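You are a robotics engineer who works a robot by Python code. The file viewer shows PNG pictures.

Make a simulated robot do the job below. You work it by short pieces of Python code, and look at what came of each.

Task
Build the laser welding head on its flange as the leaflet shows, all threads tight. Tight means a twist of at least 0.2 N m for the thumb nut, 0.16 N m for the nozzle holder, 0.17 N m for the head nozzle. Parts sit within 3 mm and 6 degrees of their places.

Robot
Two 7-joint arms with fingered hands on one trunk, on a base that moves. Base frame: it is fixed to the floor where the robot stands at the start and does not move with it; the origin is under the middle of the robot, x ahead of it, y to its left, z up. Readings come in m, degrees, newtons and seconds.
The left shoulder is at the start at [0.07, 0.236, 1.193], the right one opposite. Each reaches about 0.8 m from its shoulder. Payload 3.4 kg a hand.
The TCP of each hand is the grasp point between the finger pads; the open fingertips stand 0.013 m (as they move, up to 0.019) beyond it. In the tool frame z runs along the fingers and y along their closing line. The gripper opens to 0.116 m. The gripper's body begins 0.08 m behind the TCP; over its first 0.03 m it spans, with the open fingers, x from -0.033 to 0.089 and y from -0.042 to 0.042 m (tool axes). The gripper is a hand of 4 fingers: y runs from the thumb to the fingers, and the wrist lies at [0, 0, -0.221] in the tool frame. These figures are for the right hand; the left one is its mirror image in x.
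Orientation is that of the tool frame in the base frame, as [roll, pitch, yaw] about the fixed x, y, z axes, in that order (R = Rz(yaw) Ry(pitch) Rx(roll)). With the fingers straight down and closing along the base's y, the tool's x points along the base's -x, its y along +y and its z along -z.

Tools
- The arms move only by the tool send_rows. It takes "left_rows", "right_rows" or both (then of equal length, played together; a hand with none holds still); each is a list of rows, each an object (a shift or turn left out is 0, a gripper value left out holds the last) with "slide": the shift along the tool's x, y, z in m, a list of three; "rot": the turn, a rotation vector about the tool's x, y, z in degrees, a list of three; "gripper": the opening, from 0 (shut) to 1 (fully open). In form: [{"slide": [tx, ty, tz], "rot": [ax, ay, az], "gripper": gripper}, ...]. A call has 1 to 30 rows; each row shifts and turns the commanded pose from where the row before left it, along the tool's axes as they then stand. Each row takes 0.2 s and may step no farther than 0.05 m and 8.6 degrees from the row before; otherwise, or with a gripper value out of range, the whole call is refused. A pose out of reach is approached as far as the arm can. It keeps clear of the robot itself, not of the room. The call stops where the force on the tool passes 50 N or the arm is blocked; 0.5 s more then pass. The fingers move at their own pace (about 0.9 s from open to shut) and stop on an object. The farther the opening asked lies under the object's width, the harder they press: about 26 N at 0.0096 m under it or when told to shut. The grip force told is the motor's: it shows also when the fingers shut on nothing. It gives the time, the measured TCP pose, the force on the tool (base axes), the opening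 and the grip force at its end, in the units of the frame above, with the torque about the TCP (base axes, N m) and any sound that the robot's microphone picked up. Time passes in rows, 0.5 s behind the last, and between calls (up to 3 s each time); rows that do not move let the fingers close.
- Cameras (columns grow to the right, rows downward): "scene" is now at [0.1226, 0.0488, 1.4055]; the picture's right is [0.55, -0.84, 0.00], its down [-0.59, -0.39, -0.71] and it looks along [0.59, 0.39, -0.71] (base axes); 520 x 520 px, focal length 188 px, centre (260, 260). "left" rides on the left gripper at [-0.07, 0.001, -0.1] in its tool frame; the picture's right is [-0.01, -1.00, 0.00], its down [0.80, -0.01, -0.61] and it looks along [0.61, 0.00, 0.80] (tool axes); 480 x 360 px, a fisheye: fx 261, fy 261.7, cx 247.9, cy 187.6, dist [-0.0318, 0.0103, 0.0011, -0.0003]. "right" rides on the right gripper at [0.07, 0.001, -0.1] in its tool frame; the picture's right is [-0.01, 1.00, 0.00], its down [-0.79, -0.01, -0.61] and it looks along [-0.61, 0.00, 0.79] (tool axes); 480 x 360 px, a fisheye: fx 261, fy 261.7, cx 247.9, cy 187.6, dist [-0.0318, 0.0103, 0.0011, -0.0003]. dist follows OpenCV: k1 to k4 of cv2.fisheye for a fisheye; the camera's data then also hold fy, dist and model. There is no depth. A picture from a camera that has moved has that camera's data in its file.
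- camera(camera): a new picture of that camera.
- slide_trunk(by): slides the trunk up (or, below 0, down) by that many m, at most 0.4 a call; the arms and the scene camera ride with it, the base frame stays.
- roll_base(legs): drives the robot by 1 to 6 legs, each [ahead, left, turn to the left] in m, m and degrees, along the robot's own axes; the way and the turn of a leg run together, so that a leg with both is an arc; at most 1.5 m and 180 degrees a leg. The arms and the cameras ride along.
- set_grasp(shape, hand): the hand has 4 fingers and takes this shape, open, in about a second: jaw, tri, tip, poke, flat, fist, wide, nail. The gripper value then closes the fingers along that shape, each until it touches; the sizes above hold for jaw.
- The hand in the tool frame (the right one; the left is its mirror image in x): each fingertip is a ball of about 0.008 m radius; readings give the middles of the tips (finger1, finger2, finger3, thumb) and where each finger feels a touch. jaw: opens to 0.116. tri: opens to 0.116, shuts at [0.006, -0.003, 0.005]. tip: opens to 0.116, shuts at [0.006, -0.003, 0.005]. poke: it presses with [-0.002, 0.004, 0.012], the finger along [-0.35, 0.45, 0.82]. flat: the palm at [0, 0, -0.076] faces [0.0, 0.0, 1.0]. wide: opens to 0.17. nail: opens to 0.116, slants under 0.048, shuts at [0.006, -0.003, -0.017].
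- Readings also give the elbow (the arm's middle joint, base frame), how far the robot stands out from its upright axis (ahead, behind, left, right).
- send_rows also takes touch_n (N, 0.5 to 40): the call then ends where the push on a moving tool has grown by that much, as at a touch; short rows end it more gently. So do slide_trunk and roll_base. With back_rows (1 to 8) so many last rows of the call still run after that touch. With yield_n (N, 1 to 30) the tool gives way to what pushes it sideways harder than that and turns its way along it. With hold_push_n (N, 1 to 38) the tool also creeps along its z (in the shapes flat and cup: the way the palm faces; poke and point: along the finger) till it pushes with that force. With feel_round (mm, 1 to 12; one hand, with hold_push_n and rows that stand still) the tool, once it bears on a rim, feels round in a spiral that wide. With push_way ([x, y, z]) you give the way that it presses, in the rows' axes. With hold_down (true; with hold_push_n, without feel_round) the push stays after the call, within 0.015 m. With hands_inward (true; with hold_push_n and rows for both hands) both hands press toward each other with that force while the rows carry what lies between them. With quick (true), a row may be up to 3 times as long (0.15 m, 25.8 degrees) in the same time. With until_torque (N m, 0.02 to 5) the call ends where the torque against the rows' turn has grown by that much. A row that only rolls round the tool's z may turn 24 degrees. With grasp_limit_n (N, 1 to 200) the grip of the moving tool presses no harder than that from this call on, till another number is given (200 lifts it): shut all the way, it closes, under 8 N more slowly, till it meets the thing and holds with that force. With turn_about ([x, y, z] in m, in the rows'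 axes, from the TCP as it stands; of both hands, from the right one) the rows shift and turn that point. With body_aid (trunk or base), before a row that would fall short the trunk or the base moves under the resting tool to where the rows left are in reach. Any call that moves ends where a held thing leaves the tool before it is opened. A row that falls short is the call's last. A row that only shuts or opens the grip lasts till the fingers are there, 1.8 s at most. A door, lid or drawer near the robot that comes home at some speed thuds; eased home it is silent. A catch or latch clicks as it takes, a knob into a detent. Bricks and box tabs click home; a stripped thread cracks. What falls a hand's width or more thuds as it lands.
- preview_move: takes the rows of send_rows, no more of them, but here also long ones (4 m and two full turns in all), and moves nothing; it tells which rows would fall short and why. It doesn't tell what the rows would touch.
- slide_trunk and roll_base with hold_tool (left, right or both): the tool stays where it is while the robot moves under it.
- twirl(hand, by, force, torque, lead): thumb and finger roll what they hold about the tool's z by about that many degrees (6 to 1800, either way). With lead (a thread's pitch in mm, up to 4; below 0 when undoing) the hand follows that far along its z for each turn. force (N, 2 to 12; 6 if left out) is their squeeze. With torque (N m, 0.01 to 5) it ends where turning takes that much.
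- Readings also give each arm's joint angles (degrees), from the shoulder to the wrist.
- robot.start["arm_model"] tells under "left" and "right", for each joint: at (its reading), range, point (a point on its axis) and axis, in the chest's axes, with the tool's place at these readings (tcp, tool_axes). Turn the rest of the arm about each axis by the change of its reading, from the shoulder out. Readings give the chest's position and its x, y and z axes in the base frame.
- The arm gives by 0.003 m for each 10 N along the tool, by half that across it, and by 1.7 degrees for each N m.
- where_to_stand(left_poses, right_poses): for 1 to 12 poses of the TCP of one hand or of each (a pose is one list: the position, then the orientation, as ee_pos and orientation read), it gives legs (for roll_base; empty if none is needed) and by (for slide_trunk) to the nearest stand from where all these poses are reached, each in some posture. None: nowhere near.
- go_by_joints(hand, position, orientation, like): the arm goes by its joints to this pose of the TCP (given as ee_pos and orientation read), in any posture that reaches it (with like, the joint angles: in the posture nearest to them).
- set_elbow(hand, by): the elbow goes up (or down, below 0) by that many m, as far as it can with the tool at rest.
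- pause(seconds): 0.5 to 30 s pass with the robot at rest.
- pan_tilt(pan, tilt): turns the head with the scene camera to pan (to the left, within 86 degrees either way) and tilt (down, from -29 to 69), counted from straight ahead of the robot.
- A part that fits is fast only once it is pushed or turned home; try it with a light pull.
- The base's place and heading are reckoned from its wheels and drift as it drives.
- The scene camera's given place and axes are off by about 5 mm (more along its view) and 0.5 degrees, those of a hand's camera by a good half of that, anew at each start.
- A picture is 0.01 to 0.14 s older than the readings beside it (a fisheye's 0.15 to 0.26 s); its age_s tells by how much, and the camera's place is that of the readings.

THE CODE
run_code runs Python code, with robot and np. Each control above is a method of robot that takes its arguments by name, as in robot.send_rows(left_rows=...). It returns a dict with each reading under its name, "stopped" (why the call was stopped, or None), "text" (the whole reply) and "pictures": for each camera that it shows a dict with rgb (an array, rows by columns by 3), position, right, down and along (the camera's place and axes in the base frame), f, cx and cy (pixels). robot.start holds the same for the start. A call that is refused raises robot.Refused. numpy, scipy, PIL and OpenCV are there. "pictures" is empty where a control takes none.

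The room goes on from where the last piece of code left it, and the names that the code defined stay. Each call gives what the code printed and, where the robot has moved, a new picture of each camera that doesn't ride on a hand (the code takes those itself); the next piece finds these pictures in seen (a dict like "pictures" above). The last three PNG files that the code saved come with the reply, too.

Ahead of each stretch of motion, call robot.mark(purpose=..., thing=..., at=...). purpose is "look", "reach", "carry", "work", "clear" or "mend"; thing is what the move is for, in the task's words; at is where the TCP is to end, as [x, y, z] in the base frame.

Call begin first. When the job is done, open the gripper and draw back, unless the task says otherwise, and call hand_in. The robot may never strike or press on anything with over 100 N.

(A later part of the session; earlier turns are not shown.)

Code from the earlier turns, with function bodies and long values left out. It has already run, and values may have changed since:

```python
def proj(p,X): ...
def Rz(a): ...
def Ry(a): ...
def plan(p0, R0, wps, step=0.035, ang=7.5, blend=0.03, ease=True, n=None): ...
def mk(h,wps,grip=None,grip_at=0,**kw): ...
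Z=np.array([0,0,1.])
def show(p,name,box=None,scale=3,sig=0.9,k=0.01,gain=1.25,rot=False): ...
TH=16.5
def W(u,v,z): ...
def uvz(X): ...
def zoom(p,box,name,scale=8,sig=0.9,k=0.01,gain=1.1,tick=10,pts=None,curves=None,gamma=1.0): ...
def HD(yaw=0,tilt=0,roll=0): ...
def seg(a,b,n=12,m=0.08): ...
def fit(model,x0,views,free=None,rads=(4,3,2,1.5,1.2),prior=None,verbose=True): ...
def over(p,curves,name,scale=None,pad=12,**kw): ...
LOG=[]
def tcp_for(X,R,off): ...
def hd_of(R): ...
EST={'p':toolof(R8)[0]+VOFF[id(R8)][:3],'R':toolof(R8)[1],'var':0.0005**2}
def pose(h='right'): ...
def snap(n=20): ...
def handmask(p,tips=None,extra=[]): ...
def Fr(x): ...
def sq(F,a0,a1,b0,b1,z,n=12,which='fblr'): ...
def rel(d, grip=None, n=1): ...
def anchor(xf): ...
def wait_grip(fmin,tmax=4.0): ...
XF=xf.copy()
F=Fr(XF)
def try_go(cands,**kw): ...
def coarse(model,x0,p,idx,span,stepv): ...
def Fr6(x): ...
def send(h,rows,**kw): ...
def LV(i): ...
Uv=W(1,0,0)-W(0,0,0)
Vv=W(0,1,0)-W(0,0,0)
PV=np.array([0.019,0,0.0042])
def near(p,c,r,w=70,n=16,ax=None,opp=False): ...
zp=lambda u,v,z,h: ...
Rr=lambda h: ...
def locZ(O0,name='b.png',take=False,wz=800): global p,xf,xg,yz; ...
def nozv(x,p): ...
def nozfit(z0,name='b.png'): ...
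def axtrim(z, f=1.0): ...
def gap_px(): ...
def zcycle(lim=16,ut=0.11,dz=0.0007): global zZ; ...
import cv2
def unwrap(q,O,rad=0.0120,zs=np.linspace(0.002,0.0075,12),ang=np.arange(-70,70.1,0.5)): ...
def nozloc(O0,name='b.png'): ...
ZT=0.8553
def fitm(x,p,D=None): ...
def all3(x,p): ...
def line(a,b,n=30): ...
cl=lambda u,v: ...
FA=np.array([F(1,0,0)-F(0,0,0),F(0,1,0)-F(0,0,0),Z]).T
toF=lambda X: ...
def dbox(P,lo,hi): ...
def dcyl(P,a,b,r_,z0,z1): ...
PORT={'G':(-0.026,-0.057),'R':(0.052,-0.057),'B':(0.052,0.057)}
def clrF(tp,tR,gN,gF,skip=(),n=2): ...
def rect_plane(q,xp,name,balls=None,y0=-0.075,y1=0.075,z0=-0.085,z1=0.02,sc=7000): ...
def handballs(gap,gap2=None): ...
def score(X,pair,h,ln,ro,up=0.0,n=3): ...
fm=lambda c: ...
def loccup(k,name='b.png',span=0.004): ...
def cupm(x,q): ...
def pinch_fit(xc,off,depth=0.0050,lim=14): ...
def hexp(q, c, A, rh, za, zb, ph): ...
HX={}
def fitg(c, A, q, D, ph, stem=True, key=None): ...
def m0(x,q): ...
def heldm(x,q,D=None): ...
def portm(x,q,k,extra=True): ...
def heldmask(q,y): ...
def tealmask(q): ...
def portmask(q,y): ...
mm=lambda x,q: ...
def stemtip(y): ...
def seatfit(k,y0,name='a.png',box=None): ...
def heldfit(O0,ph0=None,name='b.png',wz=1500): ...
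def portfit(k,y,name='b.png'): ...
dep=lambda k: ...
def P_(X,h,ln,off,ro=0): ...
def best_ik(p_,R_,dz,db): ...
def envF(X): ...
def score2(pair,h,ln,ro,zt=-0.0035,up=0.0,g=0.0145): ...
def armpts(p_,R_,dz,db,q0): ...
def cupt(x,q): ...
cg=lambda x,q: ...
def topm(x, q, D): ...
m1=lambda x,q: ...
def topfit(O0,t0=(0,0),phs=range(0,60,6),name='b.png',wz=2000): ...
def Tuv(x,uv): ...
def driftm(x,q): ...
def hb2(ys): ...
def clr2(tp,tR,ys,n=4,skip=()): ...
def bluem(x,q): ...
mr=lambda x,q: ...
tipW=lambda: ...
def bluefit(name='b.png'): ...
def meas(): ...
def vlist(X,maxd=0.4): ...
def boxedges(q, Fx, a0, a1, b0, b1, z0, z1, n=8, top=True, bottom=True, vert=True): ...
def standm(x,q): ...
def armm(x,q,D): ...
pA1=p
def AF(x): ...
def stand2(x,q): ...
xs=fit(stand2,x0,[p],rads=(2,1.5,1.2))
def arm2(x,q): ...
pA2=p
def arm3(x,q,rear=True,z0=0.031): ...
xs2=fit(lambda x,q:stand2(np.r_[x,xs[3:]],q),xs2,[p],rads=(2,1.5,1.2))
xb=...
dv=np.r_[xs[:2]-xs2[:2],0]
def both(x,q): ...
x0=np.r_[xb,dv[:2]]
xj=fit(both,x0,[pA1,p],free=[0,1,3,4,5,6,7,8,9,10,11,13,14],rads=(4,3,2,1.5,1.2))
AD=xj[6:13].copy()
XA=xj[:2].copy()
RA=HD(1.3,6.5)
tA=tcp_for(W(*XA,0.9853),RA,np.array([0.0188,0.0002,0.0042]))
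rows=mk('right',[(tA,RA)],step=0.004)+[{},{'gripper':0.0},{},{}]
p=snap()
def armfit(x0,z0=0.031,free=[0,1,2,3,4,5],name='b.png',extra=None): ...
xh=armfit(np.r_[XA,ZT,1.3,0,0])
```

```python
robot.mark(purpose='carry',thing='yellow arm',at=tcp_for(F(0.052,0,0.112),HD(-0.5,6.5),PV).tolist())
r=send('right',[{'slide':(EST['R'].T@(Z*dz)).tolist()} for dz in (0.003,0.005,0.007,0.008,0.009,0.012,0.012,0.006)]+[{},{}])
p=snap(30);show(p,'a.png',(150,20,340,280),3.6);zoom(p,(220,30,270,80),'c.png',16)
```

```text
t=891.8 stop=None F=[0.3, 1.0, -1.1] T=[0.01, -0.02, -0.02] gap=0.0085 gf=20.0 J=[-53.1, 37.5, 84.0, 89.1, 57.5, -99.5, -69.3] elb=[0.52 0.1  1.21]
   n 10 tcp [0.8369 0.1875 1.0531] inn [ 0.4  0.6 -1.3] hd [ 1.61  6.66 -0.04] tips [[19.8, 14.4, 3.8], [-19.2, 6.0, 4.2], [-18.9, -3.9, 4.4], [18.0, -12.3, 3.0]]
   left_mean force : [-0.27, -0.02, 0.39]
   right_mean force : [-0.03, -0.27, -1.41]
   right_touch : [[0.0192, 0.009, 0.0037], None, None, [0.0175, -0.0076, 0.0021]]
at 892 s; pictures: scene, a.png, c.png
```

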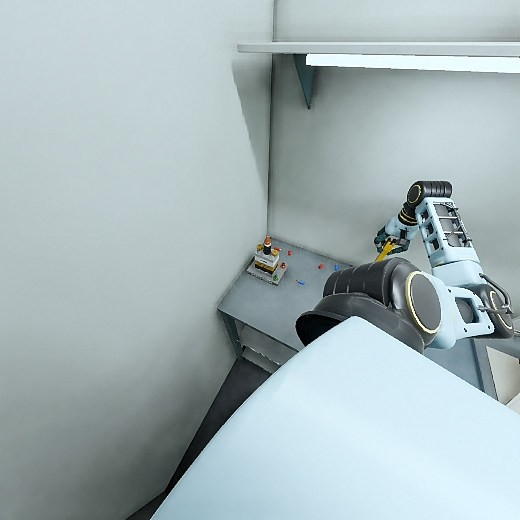

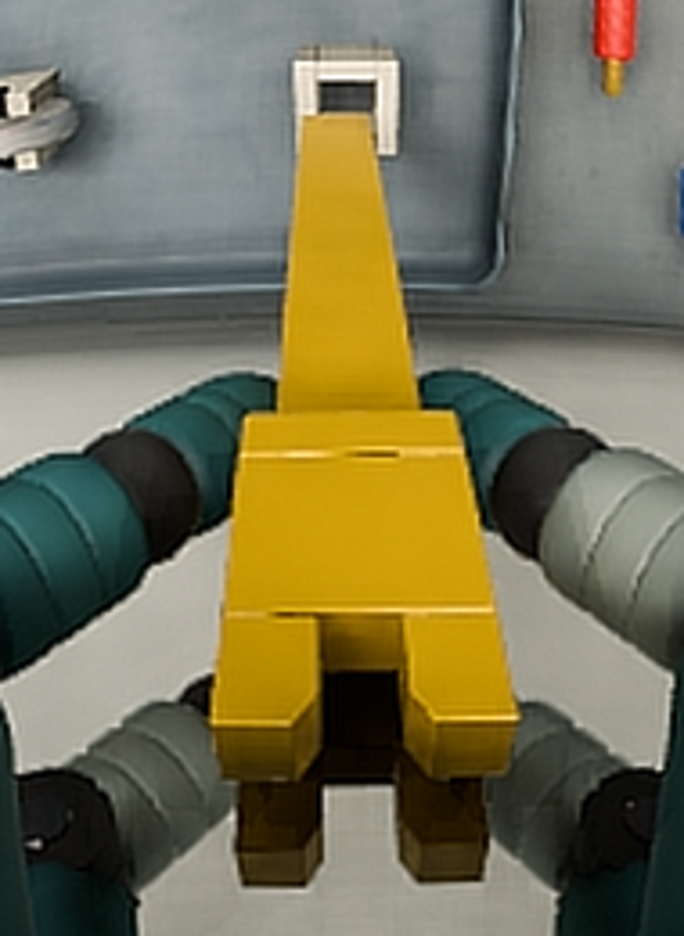

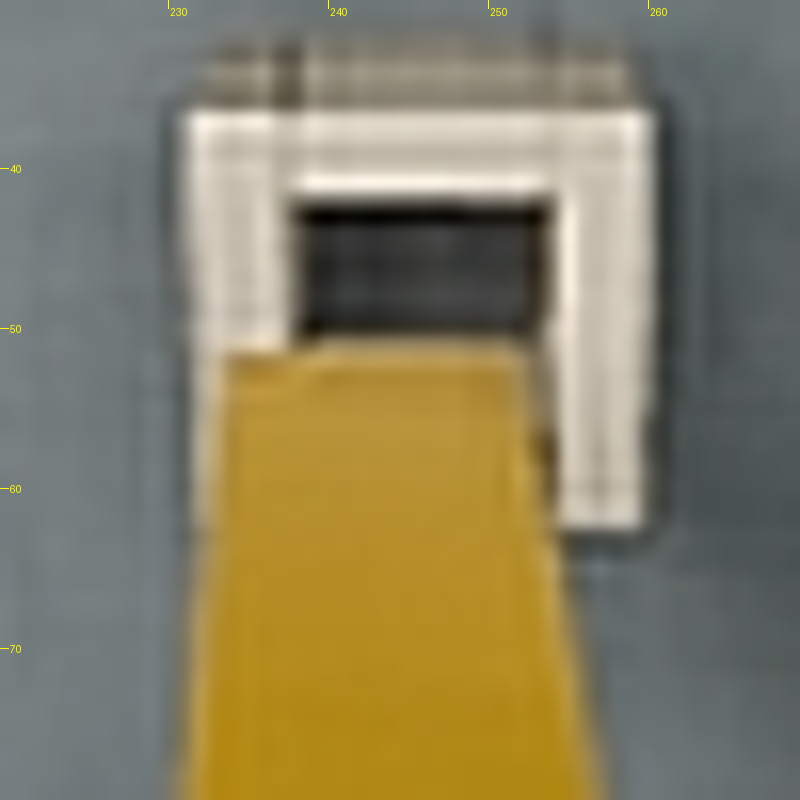

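```python
def armfit2(x0,zf=0.0,name='b.png',mask=None,free=[0,1,2,3,4,5,6]):
    m=cv2.dilate(tealmask(p).astype(np.uint8),np.ones((5,5),np.uint8)).astype(bool)&handmask(p);p['mask']=m if mask is None else m|mask
    def mm(x,q):
        Fx=AF(x[:6]);return arm3(np.r_[x[:6],AD],q,z0=0.004)+[seg(Fx(-AD[0],-AD[0],x[6]),Fx(-AD[0],AD[0],x[6]),14,0.12)]
    # search about the pinch: shift of the foot with the matching lean
    def piv(y):
        x=np.r_[x0[:6],zf].copy();x[0]+=y[0]-np.radians(y[2])*0.13;x[1]+=y[1]-np.radians(y[3])*0.13;x[4]+=y[2];x[5]+=y[3];return x
    y=coarse(lambda y,q:mm(piv(y),q),np.zeros(4),p,[0,1,2,3],[0.0012,0.0012,2,2],[0.0004,0.0004,0.15,0.15])
    x=fit(mm,piv(y),[p],free=free,rads=(2,1.5,1.2));over(p,mm(x,p),name,pad=8)
    Fx=AF(x[:6]);o=p['tR'].T@(Fx(0,0,0)-p['tp']);print('arm',(x[:3]*1e3).round(2),x[3:6].round(2),'foot edge z',round(x[6]*1e3,2),'foot in tool',(o*1e3).round(2));return x
xh2=armfit2(xh+np.array([0,0,0.062,0,0,0]))
def hole(x,q):
    Fx=Fr(np.array([x[0],x[1],ZT+0.0281,x[2]]));so,si=x[3:5];return [seg(Fx(-so,-so,0),Fx(-so,so,0),12),seg(Fx(-so,so,0),Fx(so,so,0),12),seg(Fx(-so,-so,0),Fx(-0.002,-so,0),6),seg(Fx(-si,-si,-0.001),Fx(-si,si,-0.001),10),seg(Fx(-si,si,-0.001),Fx(0,si,-0.001),6,0.2),seg(Fx(-si,-si,-0.001),Fx(0,-si,-0.001),6,0.2)]
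p.pop('mask');xx=fit(hole,[*XA,1.3,0.014,0.008],[p],rads=(2,1.5,1.2));print(xx.round(5))
```

```text
med|res| 0.17 n 161 / 180
arm [817.47 184.95 917.65] [1.27 0.17 1.44] foot edge z 2.39 foot in tool [ 35.07  -1.92 132.27]
  med|res| 0.06 n 52 / 52
[0.81742 0.1877  0.99668 0.01421 0.00818]
at 892 s; pictures: b.png
```

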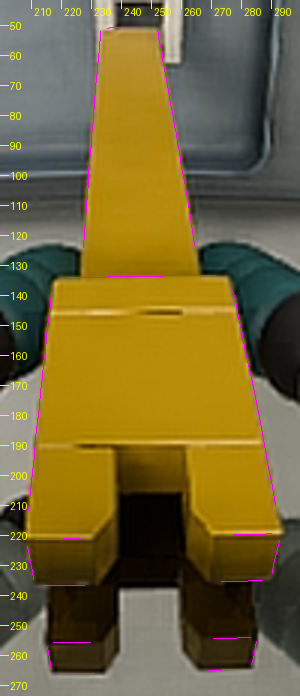

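```python
def armtool(x):
    Fx=AF(x[:6]);o=Fx(0,0,0);A=np.array([Fx(1,0,0)-o,Fx(0,1,0)-o,Fx(0,0,1)-o]).T
    return p['tR'].T@(o-p['tp']),p['tR'].T@A
def armnow():
    tp,tR=pose();A=tR@At;o=tp+tR@ot;z=A[:,2];return np.r_[uvz(o),np.degrees(np.arctan2(A[:,0]@Vv,A[:,0]@Uv)),np.degrees(z@Uv),np.degrees(z@Vv)]
ot,At=armtool(xh2);print(armnow().round(4))
def armpose(a,b,z): R=FA@At.T;return F(a,b,z)-R@ot,R
tS,RS=armpose(0.078,0,0.015);print(hd_of(RS),uvz(tS))
wps=[(tS+Uv*0.012-Vv*0.07+Z*0.008,RS),(tS,RS)]
ps=plan(*pose(),wps,step=0.026);print([clr2(a,b,[0.0144,0.006,-0.004,-0.0123],1)[0] for a,b in ps])
r=try_go([wps],step=0.026)
p=snap(40);show(p,'a.png',None,2)
```

```text
[0.8175 0.185  0.9176 1.2622 0.138  1.4461]
(np.float64(-0.358746504731083), np.float64(6.831649944882045), np.float64(1.3996348643854781)) [0.77060952 0.57414409 1.04157034]
[('wallB', 20.0), ('wallB', 24.3), ('wallB', 28.5), ('wallB', 32.8), ('wallB', 37.1), ('wallB', 41.4), ('wallB', 45.7), ('wallB', 50.0), ('wallB', 54.2), ('wallB', 58.5), ('wallB', 62.8), ('wallB', 67.1), ('wallB', 71.4), ('noz', 64.3), ('noz', 50.3), ('noz', 43.3), ('noz', 41.5)]
path 0 17
t=896.6 stop=None F=[0.2, -0.8, -1.4] T=[0.02, 0.04, -0.01] gap=0.0085 gf=20.0 J=[14.1, 74.4, -10.8, 83.0, 68.3, -88.9, -14.4] elb=[0.64 0.29 1.26]
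   n 19 tcp [0.7707 0.5741 1.0414] inn [ 0.2 -0.1 -0.4] hd [-0.7   6.65  1.39] tips [[19.8, 14.4, 3.8], [-19.2, 6.0, 4.2], [-18.9, -3.9, 4.4], [18.0, -12.3, 3.0]]
   left_mean force : [-0.12, 0.3, 0.01]
   right_mean force : [-0.12, 0.26, -1.19]
   right_touch : [[0.0188, 0.0084, 0.0033], None, None, [0.0179, -0.0069, 0.0039]]
at 897 s; pictures: scene, a.png
```

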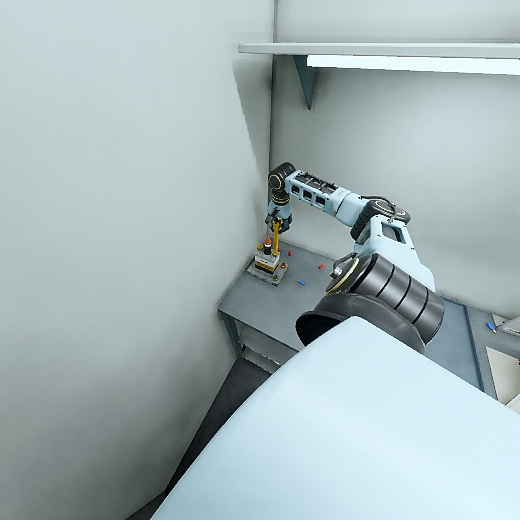

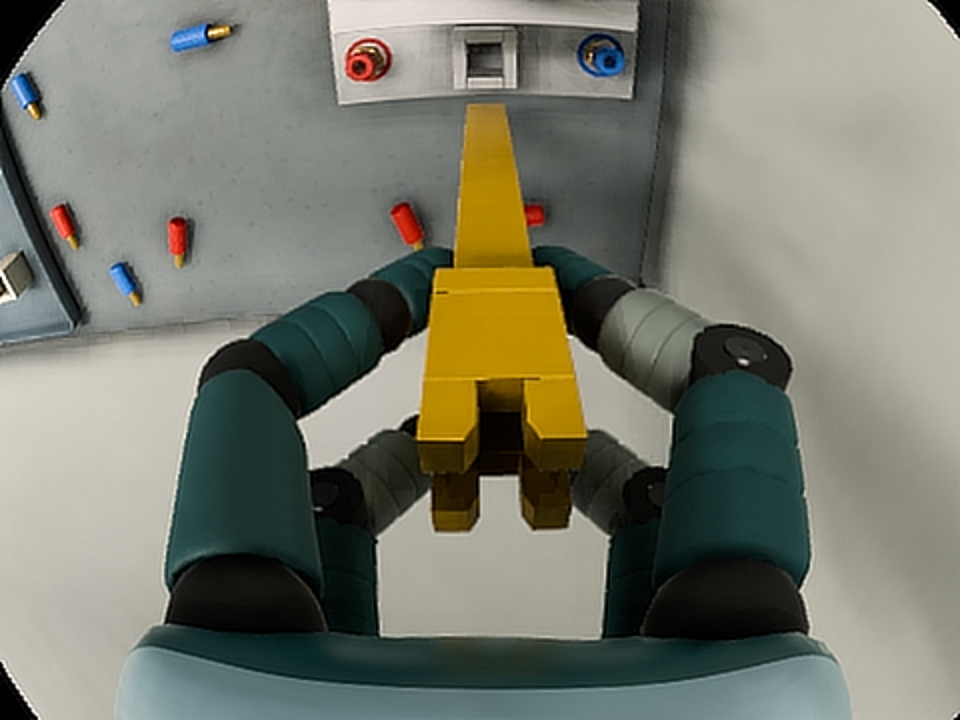

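```python
xh3=armfit2(armnow(),zf=0.0024,free=[0,1,2,3,4,5],name='c.png');ot,At=armtool(xh3)
def sockm(x,q,parts='spr'):
    Fx=Fr(np.array([*x[:3],x[3]]));o=[]
    if 's' in parts:o+=sq(Fx,0.038,0.066,-0.014,0.014,0.006,10)+sq(Fx,0.044,0.060,-0.008,0.008,0.005,8)
    if 'p' in parts:o+=[seg(Fx(0.0745,-0.0748,-0.02),Fx(0.0745,0.0748,-0.02),50,0.02)]+[seg(Fx(0.03,s*0.0748,-0.02),Fx(0.0745,s*0.0748,-0.02),16) for s in (-1,1)]
    if 'r' in parts:
        for k in 'RB':c=Fx(*PORT[k],-0.02);o+=near(q,c,0.0118,110,24)
    return o
p.pop('mask',None)
xf=coarse(sockm,XF,p,[0,1,2],[0.004,0.004,0.003],[0.0004]*3);xf=fit(sockm,xf,[p],rads=(2,1.5,1.2));print('all',((xf-XF)[:3]*1e3).round(2),(xf-XF)[3].round(2))
ms=lambda x,q:sockm(x,q,'s');xk=fit(ms,xf,[p],free=[0,1],rads=(1.5,1.2));print('socket',((xk-XF)[:3]*1e3).round(2))
zoom(p,(160,0,325,70),'a.png',6,curves=[proj(p,c) for c in sockm(xf,p)])
zoom(p,(220,8,268,62),'b.png',16)
```

```text
med|res| 0.13 n 176 / 180
arm [751.89 575.53 905.87] [-0.9  -0.11  0.04] foot edge z 2.4 foot in tool [ 34.41  -2.01 132.41]
  med|res| 0.17 n 201 / 202
all [ 0.3  -0.21 -0.65] 0.14
  med|res| 0.16 n 68 / 72
socket [-0.09 -0.31 -0.65]
at 897 s; pictures: c.png, a.png, b.png
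```

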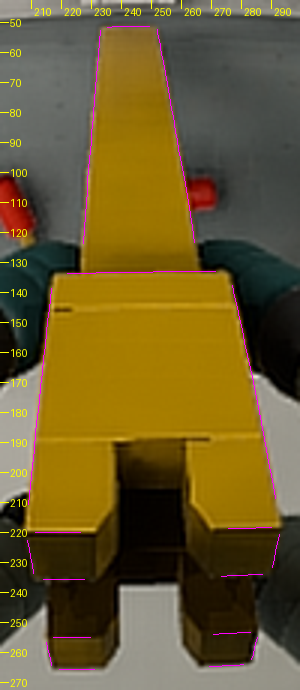

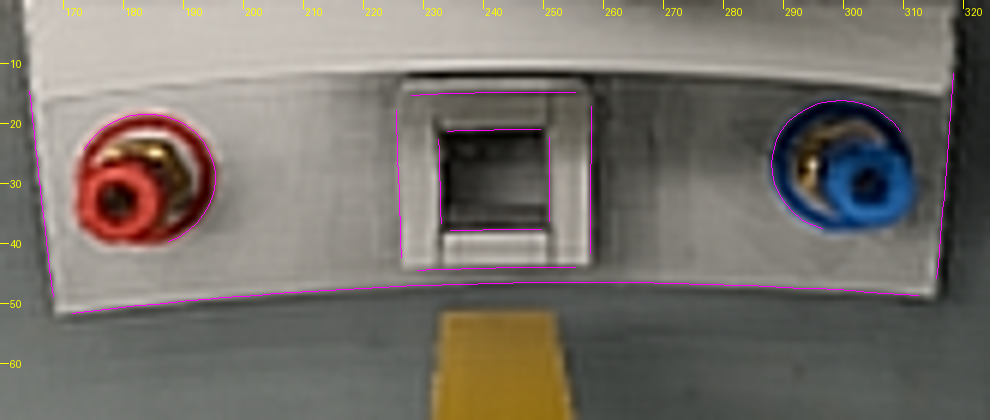

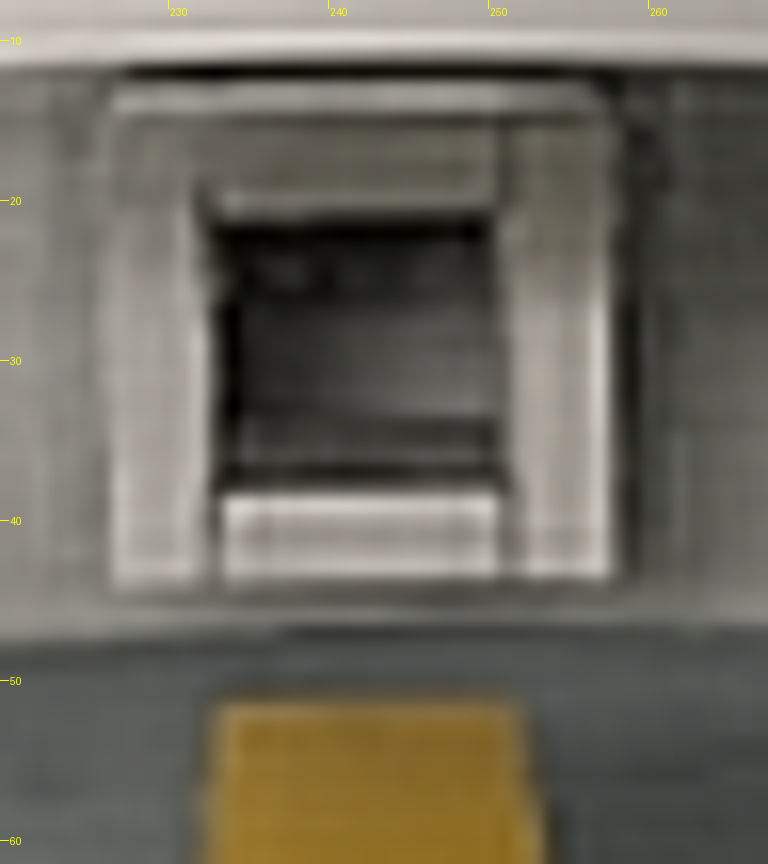

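```python
xk[3]=XF[3];anchor(np.array([(xf[0]+xk[0])/2,(xf[1]+xk[1])/2,xf[2],XF[3]]))
tS,RS=armpose(0.052,0,0.0068);print(uvz(tS-EST['p'])*1e3,hd_of(RS))
r=try_go([[(tS,RS)]],step=0.009)
p=snap(40);show(p,'a.png',(130,0,360,150),4.3)
```

```text
anchor shift mm [-0.11  0.26  0.65]
[-25.97031789   0.07343302  -8.6925659 ] (np.float64(-0.32908325323843696), np.float64(6.53304889684975), np.float64(1.4254320419293907))
path 0 5
t=898.1 stop=None F=[-0.4, -0.6, -0.9] T=[0.04, 0.0, 0.0] gap=0.0085 gf=20.1 J=[8.8, 76.0, -9.2, 89.2, 69.7, -87.2, -9.4] elb=[0.64 0.28 1.26]
   n 7 tcp [0.7447 0.5745 1.0333] inn [0.8 0.7 0.1] hd [-0.25  6.6   1.39] tips [[19.8, 14.4, 3.8], [-19.2, 6.0, 4.2], [-18.9, -3.9, 4.4], [18.0, -12.3, 3.0]]
   left_mean force : [-0.28, 0.19, -0.32]
   right_mean force : [-0.65, -0.03, -1.7]
   right_touch : [[0.0198, 0.0088, 0.0036], None, None, [0.0179, -0.0062, 0.0029]]
at 898 s; pictures: scene, a.png
```

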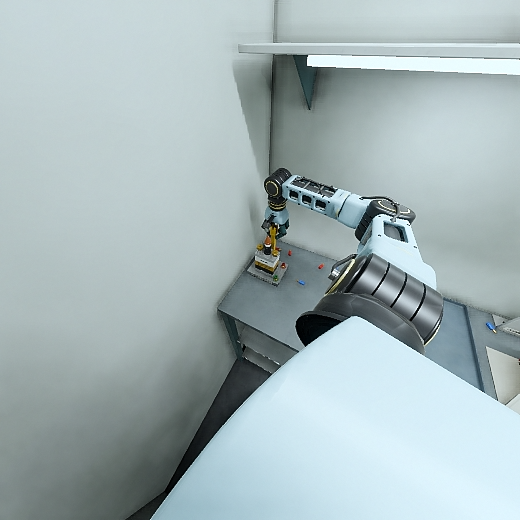

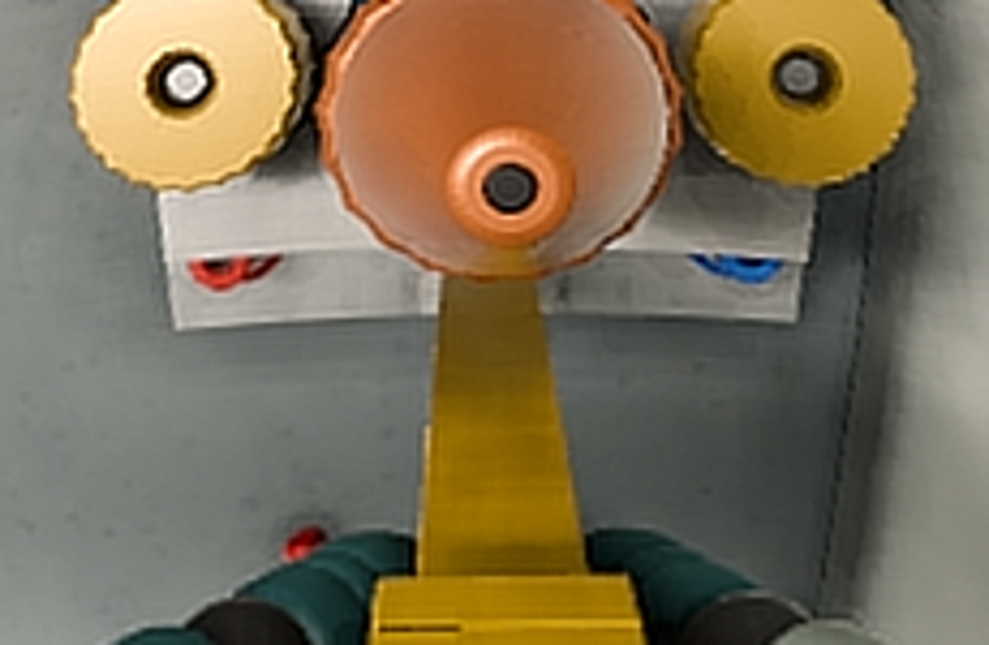

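```python
qp=LV(len(LOG)-2);qp.pop('mask',None)
def platem(x,q):
    Fx=Fr(np.array([*x[:3],XF[3]]))
    return [seg(Fx(0.0745,s*0.016,-0.02),Fx(0.0745,s*0.0748,-0.02),30,0.03) for s in (-1,1)]+[seg(Fx(0.060,s*0.0748,-0.02),Fx(0.0745,s*0.0748,-0.02),12) for s in (-1,1)]
xp0=fit(platem,xf[:3],[qp],free=[0,1],rads=(1.5,1.2));off=xk[:3]-xp0;print('socket minus plate',(off*1e3).round(2), ((xf[:3]-xp0)*1e3).round(2))
p.pop('mask',None)
xp1=coarse(platem,XF[:3],p,[0,1],[0.003,0.003],[0.0003]*2);xp1=fit(platem,xp1,[p],free=[0,1],rads=(1.5,1.2));print('plate',((xp1-XF[:3])*1e3).round(2))
xp2=fit(platem,xp1,[p],free=[0,1,2],rads=(1.5,1.2));print('plate, z free',((xp2-XF[:3])*1e3).round(2))
m=np.zeros((360,480),bool);m[:68]=True
xh4=armfit2(armnow(),zf=0.0024,free=[0,1,2,3,4,5],mask=m,name='c.png');print('tracked',armnow().round(4))
sk=Fr(np.array([*(xp1+off),XF[3]]))(0.052,0,0.006);ft=W(*armnow()[:3])
print('foot rel socket (tracked)',(uvz(ft-sk)*1e3).round(2),'(refit)',(uvz(W(*xh4[:3])-sk)*1e3).round(2))
zoom(p,(160,50,330,90),'a.png',6,curves=[proj(p,c) for c in platem(xp1,p)+sq(Fr(np.array([*(xp1+off),XF[3]])),0.038,0.066,-0.014,0.014,0.006,10)])
d_=np.abs(p['f32']/p['f32'][140:180,225:270].mean()-qp['f32']/qp['f32'][140:180,225:270].mean()).mean(-1)
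for yy in (72,100,125,160,215):
    e=[]
    for q in (qp,p):
        g=np.diff(q['f32'][yy-2:yy+3,195:300,2].mean(0)-q['f32'][yy-2:yy+3,195:300,0].mean(0));i=np.argmin(g);j=np.argmax(g);sub=lambda k:195.5+k+0.5*(g[k-1]-g[k+1])/(g[k-1]-2*g[k]+g[k+1]);e.append((round(float(sub(i)),2),round(float(sub(j)),2)))
    print(yy,e)
```

```text
med|res| 0.1 n 84 / 84
socket minus plate [-0.51 -0.32  0.  ] [-0.11 -0.22  0.  ]
  med|res| 0.15 n 84 / 84
plate [-0.43 -0.16  0.  ]
  med|res| 0.1 n 84 / 84
plate, z free [ 0.11  0.11 -1.59]
  med|res| 0.2 n 139 / 180
arm [725.08 575.79 897.86] [-0.47  0.21  0.03] foot edge z 2.4 foot in tool [ 35.07  -2.   132.32]
tracked [ 0.7257  0.5758  0.8978 -0.4518 -0.0659  0.0311]
foot rel socket (tracked) [1.15 0.44 0.78] (refit) [0.48 0.44 0.79]
72 [(231.46, 255.42), (231.56, 255.43)]
100 [(229.12, 260.42), (229.12, 260.36)]
125 [(226.65, 264.86), (226.56, 264.9)]
160 [(213.61, 282.2), (213.52, 282.21)]
215 [(207.68, 292.6), (207.67, 292.46)]
at 898 s; pictures: c.png, a.png
```

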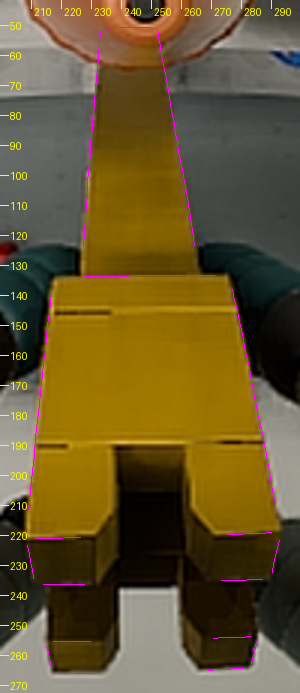

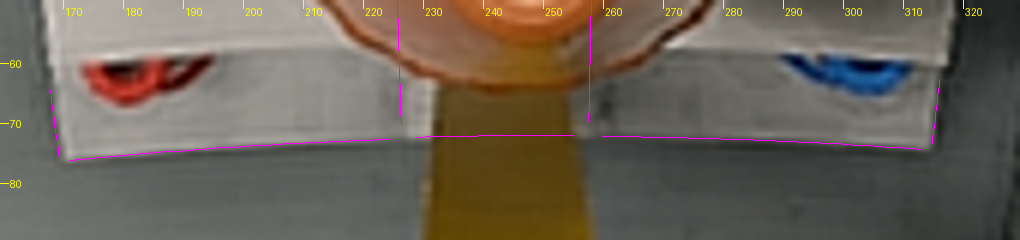

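```python
ot,At=armtool(xh4)
anchor(np.array([xp1[0]+0.0002,xp1[1]+0.0001,XF[2]-0.0006,XF[3]]))
r=send('right',rel(W(-0.0003,-0.0003,-0.0005))+[{}]+rel(-Z*0.012,n=12),touch_n=2.0)
footz=lambda:((toF(W(*armnow()[:3]))-np.array([0.052,0,0.006-0.0023]))*1e3).round(1)
print('foot rel mouth',footz())
p=snap(30);show(p,'a.png',(130,0,360,280),3.5)
```

```text
anchor shift mm [0.23 0.06 0.6 ]
t=901.4 stop=None F=[-0.4, 0.2, -1.6] T=[0.01, -0.02, -0.02] gap=0.0078 gf=20.0 J=[8.6, 74.8, -10.1, 88.3, 68.6, -85.9, -9.6] elb=[0.64 0.28 1.26]
   n 14 tcp [0.7446 0.5742 1.0214] inn [-0.2  0.2 -1.2] hd [-0.24  6.63  1.36] tips [[18.4, 10.9, 3.1], [-19.2, 4.8, 3.1], [-19.6, -2.8, 3.2], [18.0, -10.0, 2.1]]
   right_touch : [[0.0192, 0.0098, 0.0035], None, None, [0.0176, -0.0072, 0.0024]]
foot rel mouth [-0.4 -0.4 -8.9]
at 902 s; pictures: scene, a.png
```

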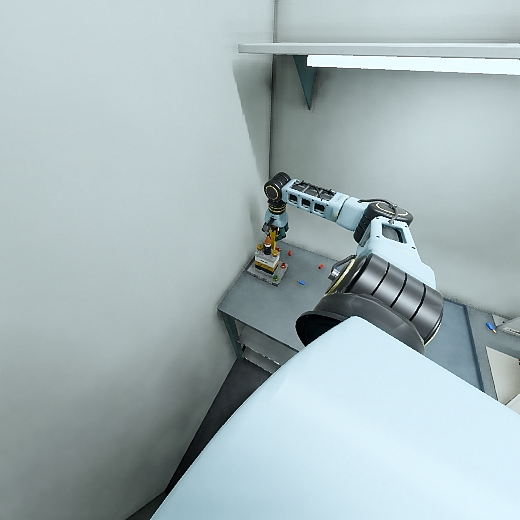

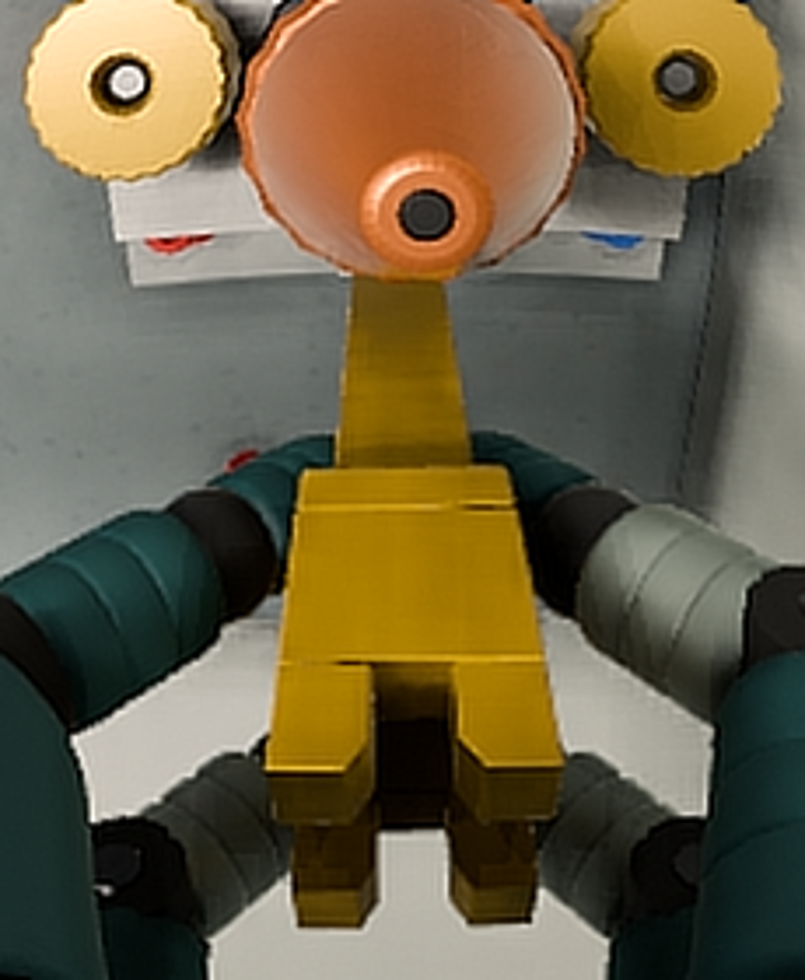

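```python
r=send('right',rel(-Z*0.018,n=9),touch_n=4.0)
print('foot rel mouth',footz(),r.get('heard'))
robot.mark(purpose='work',thing='yellow arm',at=(EST['p']-Z*0.003).tolist())
if footz()[2]<-20:
    r=send('right',rel(-Z*0.007,n=7)+[{},{}],touch_n=11,grasp_limit_n=26)
    print('foot rel mouth',footz(),r.get('heard'))
p=snap(30);show(p,'a.png',(130,0,360,280),3.5)
```

```text
t=904.0 stop=stopped in row 9 (right hand): the force on the tool changed by as much as was asked; the commanded pose now lies on the row's line, as far along as the tool got F=[-0.6, 0.7, 0.4] T=[0.02, 0.05, 0.0] gap=0.0085 gf=19.8 J=[8.6, 73.4, -11.0, 87.2, 67.4, -84.6, -10.1] elb=[0.63 0.28 1.25]
   n 9 tcp [0.7456 0.5747 1.0069] inn [1.  0.5 3.5] hd [-0.26  6.6   1.4 ] tips [[18.4, 10.9, 3.1], [-19.2, 4.8, 3.1], [-19.6, -2.8, 3.2], [18.3, -8.9, 1.7]]
   right_touch : [[0.0191, 0.0101, 0.0033], None, None, [0.0182, -0.0071, 0.0018]]
   heard : snap
   stopped in row 9 (right hand) : the force on the tool changed by as much as was asked; the commanded pose now lies on the row's line, as far along as the tool got
foot rel mouth [  0.5   0.2 -23.4] snap
t=906.1 stop=stopped in row 8 (right hand): the force on the tool changed by as much as was asked; the commanded pose now lies on the row's line, as far along as the tool got F=[0.5, 0.6, 3.0] T=[0.02, 0.08, -0.01] gap=0.0085 gf=25.9 J=[8.4, 73.4, -10.8, 87.0, 67.7, -84.4, -10.1] elb=[0.64 0.28 1.25]
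   n 9 tcp [0.746  0.5751 1.0068] inn [0.4 0.4 7. ] hd [-0.4   6.34  1.59] tips [[19.6, 9.9, 3.2], [-19.2, 4.8, 3.1], [-19.2, -2.2, 2.5], [18.3, -8.9, 1.7]]
   right_touch : [[0.0193, 0.0093, 0.0027], None, None, [0.0178, -0.007, 0.002]]
   stopped in row 8 (right hand) : the force on the tool changed by as much as was asked; the commanded pose now lies on the row's line, as far along as the tool got
foot rel mouth [  0.3   1.1 -23.3] None
at 906 s; pictures: scene, a.png
```

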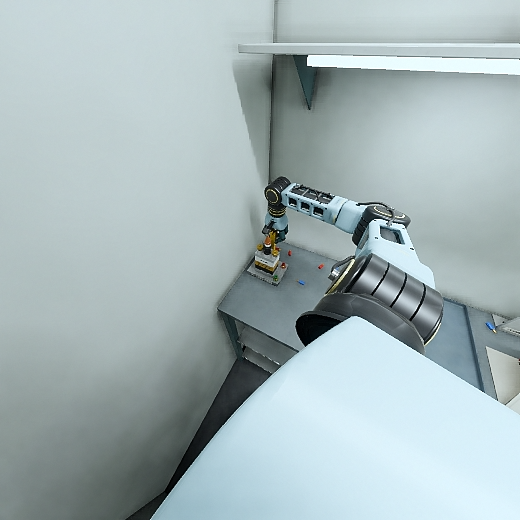

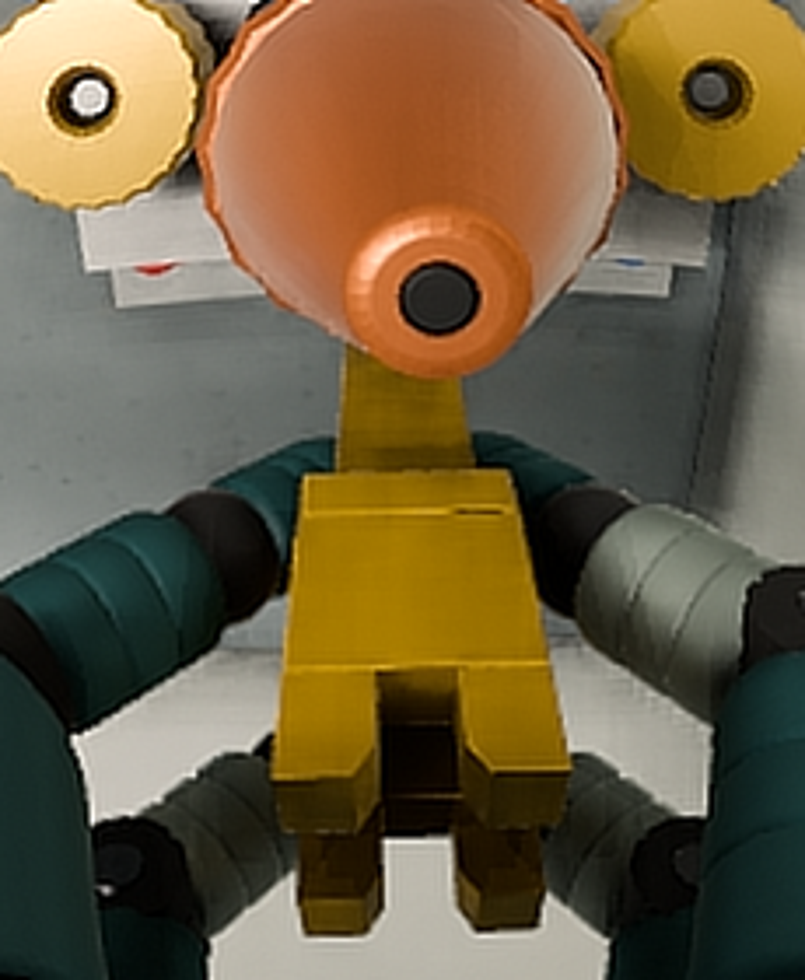

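```python
r=send('right',rel(Z*0.0052,n=4)+[{},{}],touch_n=9)
print('pull',r.get('right_mean force'),footz())
q=pA2;zoom(q,(95,45,165,100),'a.png',14)
show(LV(126),'b.png',(250,0,400,110),6,gain=1.3)
show(LV(32),'c.png',(215,225,295,310),10,gain=1.3)
```

```text
t=907.5 stop=None F=[-0.7, -0.5, -9.1] T=[0.05, -0.12, -0.02] gap=0.0076 gf=26.2 J=[8.0, 73.9, -10.6, 87.8, 67.7, -84.4, -9.6] elb=[0.64 0.28 1.25]
   n 6 tcp [0.7455 0.5749 1.0071] inn [-0.5 -0.2 -5. ] hd [-0.27  6.58  1.51] tips [[19.6, 9.9, 3.2], [-19.2, 4.8, 3.1], [-19.2, -2.2, 2.5], [18.4, -10.0, 2.4]]
   left_mean force : [-0.22, -0.08, -0.06]
   right_mean force : [-1.08, -0.35, -7.68]
   right_touch : [[0.0194, 0.0075, 0.0032], None, None, [0.0181, -0.0082, 0.0025]]
pull [-1.08, -0.35, -7.68] [  0.3   0.7 -23.2]
at 908 s; pictures: scene, a.png, b.png, c.png
```

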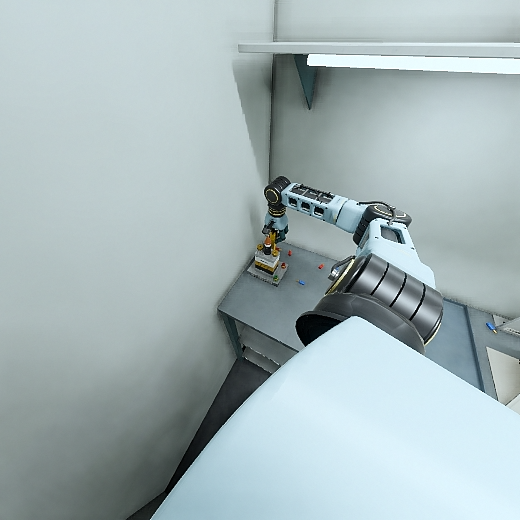

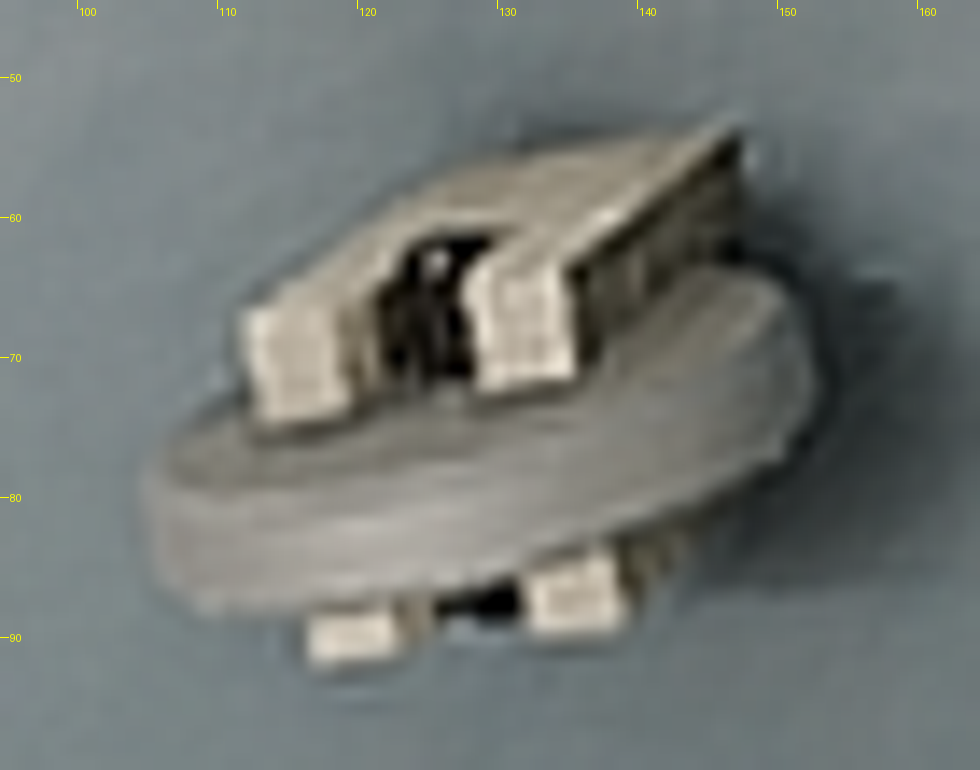

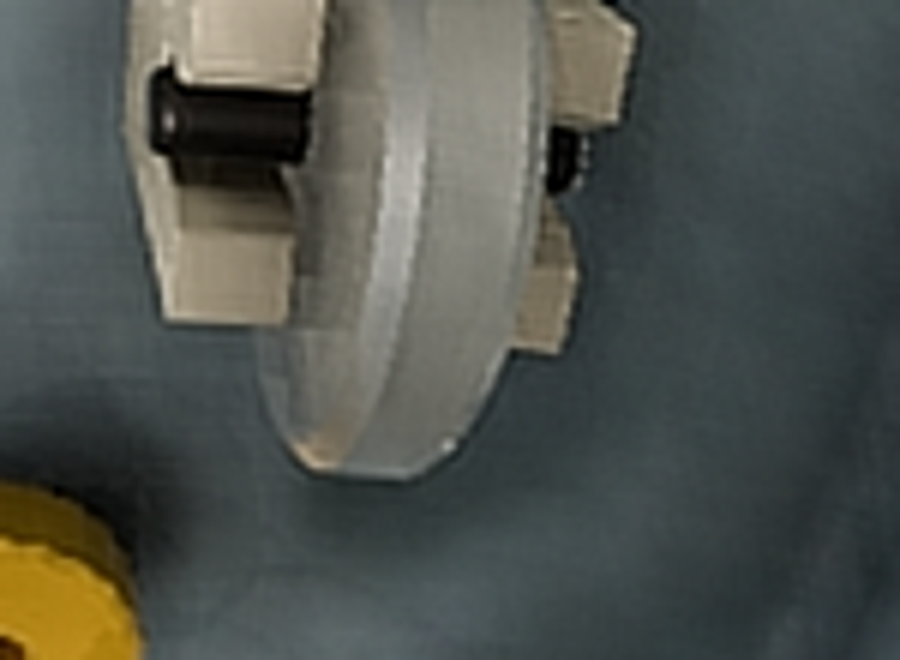

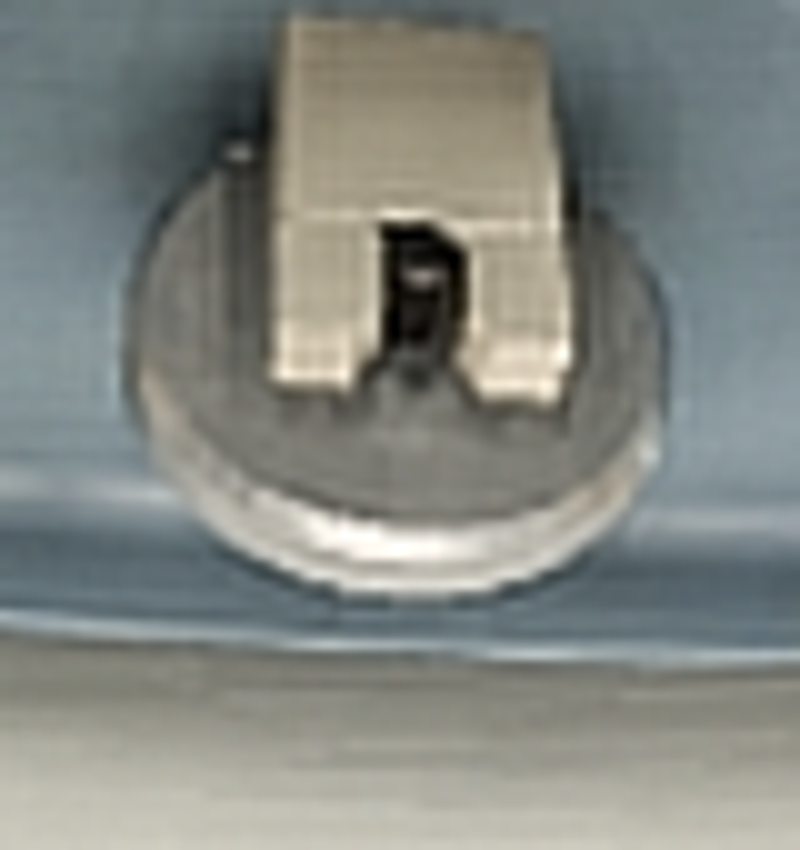

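```python
def WA(x):
    # wheel frame: centre x[0:3], axle along e1; yaw x[3], axle's rise x[4]
    return W(*x[:3]),Rz(TH+x[3])@Ry(-x[4])
def wheelm(c,A,q,D,key,stand=False):
    R_,t,ch,ra,la=D;cam=np.array(q['position']);e1,e2,e3=A.T;o=[]
    ang=np.radians(np.arange(0,360,6));rad=np.cos(ang)[:,None]*e2+np.sin(ang)[:,None]*e3
    s=1 if (cam-c)@e1>0 else -1
    rings=[(s*t,R_-ch),(s*(t-ch),R_),(-s*(t-ch),R_),(-s*t,R_-ch)]
    nrm=[np.tile(s*e1,(len(ang),1)),(s*e1+rad)/2**.5,rad,(-s*e1+rad)/2**.5,np.tile(-s*e1,(len(ang),1))]
    if key not in HX:
        V_=[]
        for k,(a,r_) in enumerate(rings):
            P=c+a*e1+r_*rad;d=cam-P;d/=np.linalg.norm(d,axis=1)[:,None];v=((nrm[k]*d).sum(1)>0.05)|((nrm[k+1]*d).sum(1)>0.05)
            if stand:
                tt=((s*t)-(P-c)@e1)/(d@e1);ok=np.ones(len(P),bool)
                for aa in (0.0052,0.009,0.0125):
                    tt=((s*aa)-(P-c)@e1)/(d@e1);Q=P+d*tt[:,None]-c;ok&=~((np.abs(Q@e2)<0.0125)&(Q@e3<0.0105)&(tt>0))
                v&=ok
            runs=[];cur=[]
            st=int(np.argmin(v)) if not v.all() else 0
            for j in range(len(v)):
                i=(j+st)%len(v)
                if v[i]:cur.append(i)
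                elif cur:runs.append(cur);cur=[]
            if cur:runs.append(cur)
            V_.append([r_ for r_ in runs if len(r_)>=3])
        HX[key]=V_
    for (a,r_),runs in zip(rings,HX[key]):
        for run in runs:o.append(c+a*e1+r_*rad[run])
    return o
def wstand(c,A,q,ztop,wa=0.0121,wb=0.011,tc=0.0069):
    Fx=lambda a,b,z:c+A@np.array([a,b,z]);o=[];s=1 if (np.array(q['position'])-c)@A[:,0]>0 else -1
    for sb in (-1,1):
        o+=[seg(Fx(s*wa,sb*wb,ztop),Fx(s*wa,sb*0.0052,ztop),5,0.15),seg(Fx(s*(wa-tc),sb*wb,ztop),Fx(s*(wa-tc),sb*0.0052,ztop),5,0.15),seg(Fx(s*wa,sb*wb,ztop),Fx(s*(wa-tc),sb*wb,ztop),5,0.15),seg(Fx(s*wa,sb*wb,ztop),Fx(s*wa,sb*wb,ZT-c[2]),10)]
    o.append(seg(Fx(s*wa,-wb,ZT-c[2]),Fx(s*wa,wb,ZT-c[2]),10));return o
vw=[pA2,LV(32),LV(156),LV(126)]
def wall_(x,q):
    i=[k for k,v in enumerate(vw) if v is q][0];c,A=WA([x[0]+(x[8+2*(i-1)] if i else 0),x[1]+(x[9+2*(i-1)] if i else 0),x[2],x[3],0])
    return wheelm(c,A,q,[x[4],x[5],x[6],0.003,0.013],('w',i),stand=True)+wstand(c,A,q,x[7])
HX.clear();x0=np.r_[0.8245,0.0885,0.879,0,0.021,0.0047,0.0015,0.009,np.zeros(6)]
for q in vw:q['mask']=handmask(q)
x0=coarse(wall_,x0,vw[0],[0,1,3],[0.006,0.005,5],[0.0005,0.0005,1])
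for i in (1,2,3):
    x0[6+2*i]=-0.003;x0=coarse(wall_,x0,vw[i],[6+2*i,7+2*i],[0.005,0.004],[0.0004,0.0004])
xw=fit(wall_,x0,vw,rads=(3,2,1.5,1.2));print((xw*1e3).round(2),xw[3])
for q,nm in zip([vw[0],vw[1],vw[3]],('a.png','b.png','c.png')):over(q,wall_(xw,q),nm,pad=6)
```

```text
med|res| 0.19 n 491 / 713
[ 8.20650e+02  8.74600e+01  8.79230e+02  1.09445e+03  2.04800e+01
  4.11000e+00  1.00000e-02  8.01000e+00 -2.92000e+00  6.30000e-01
 -2.91000e+00 -5.80000e-01 -3.32000e+00  3.50000e-01] 1.0944530607046403
at 908 s; pictures: a.png, b.png, c.png
```

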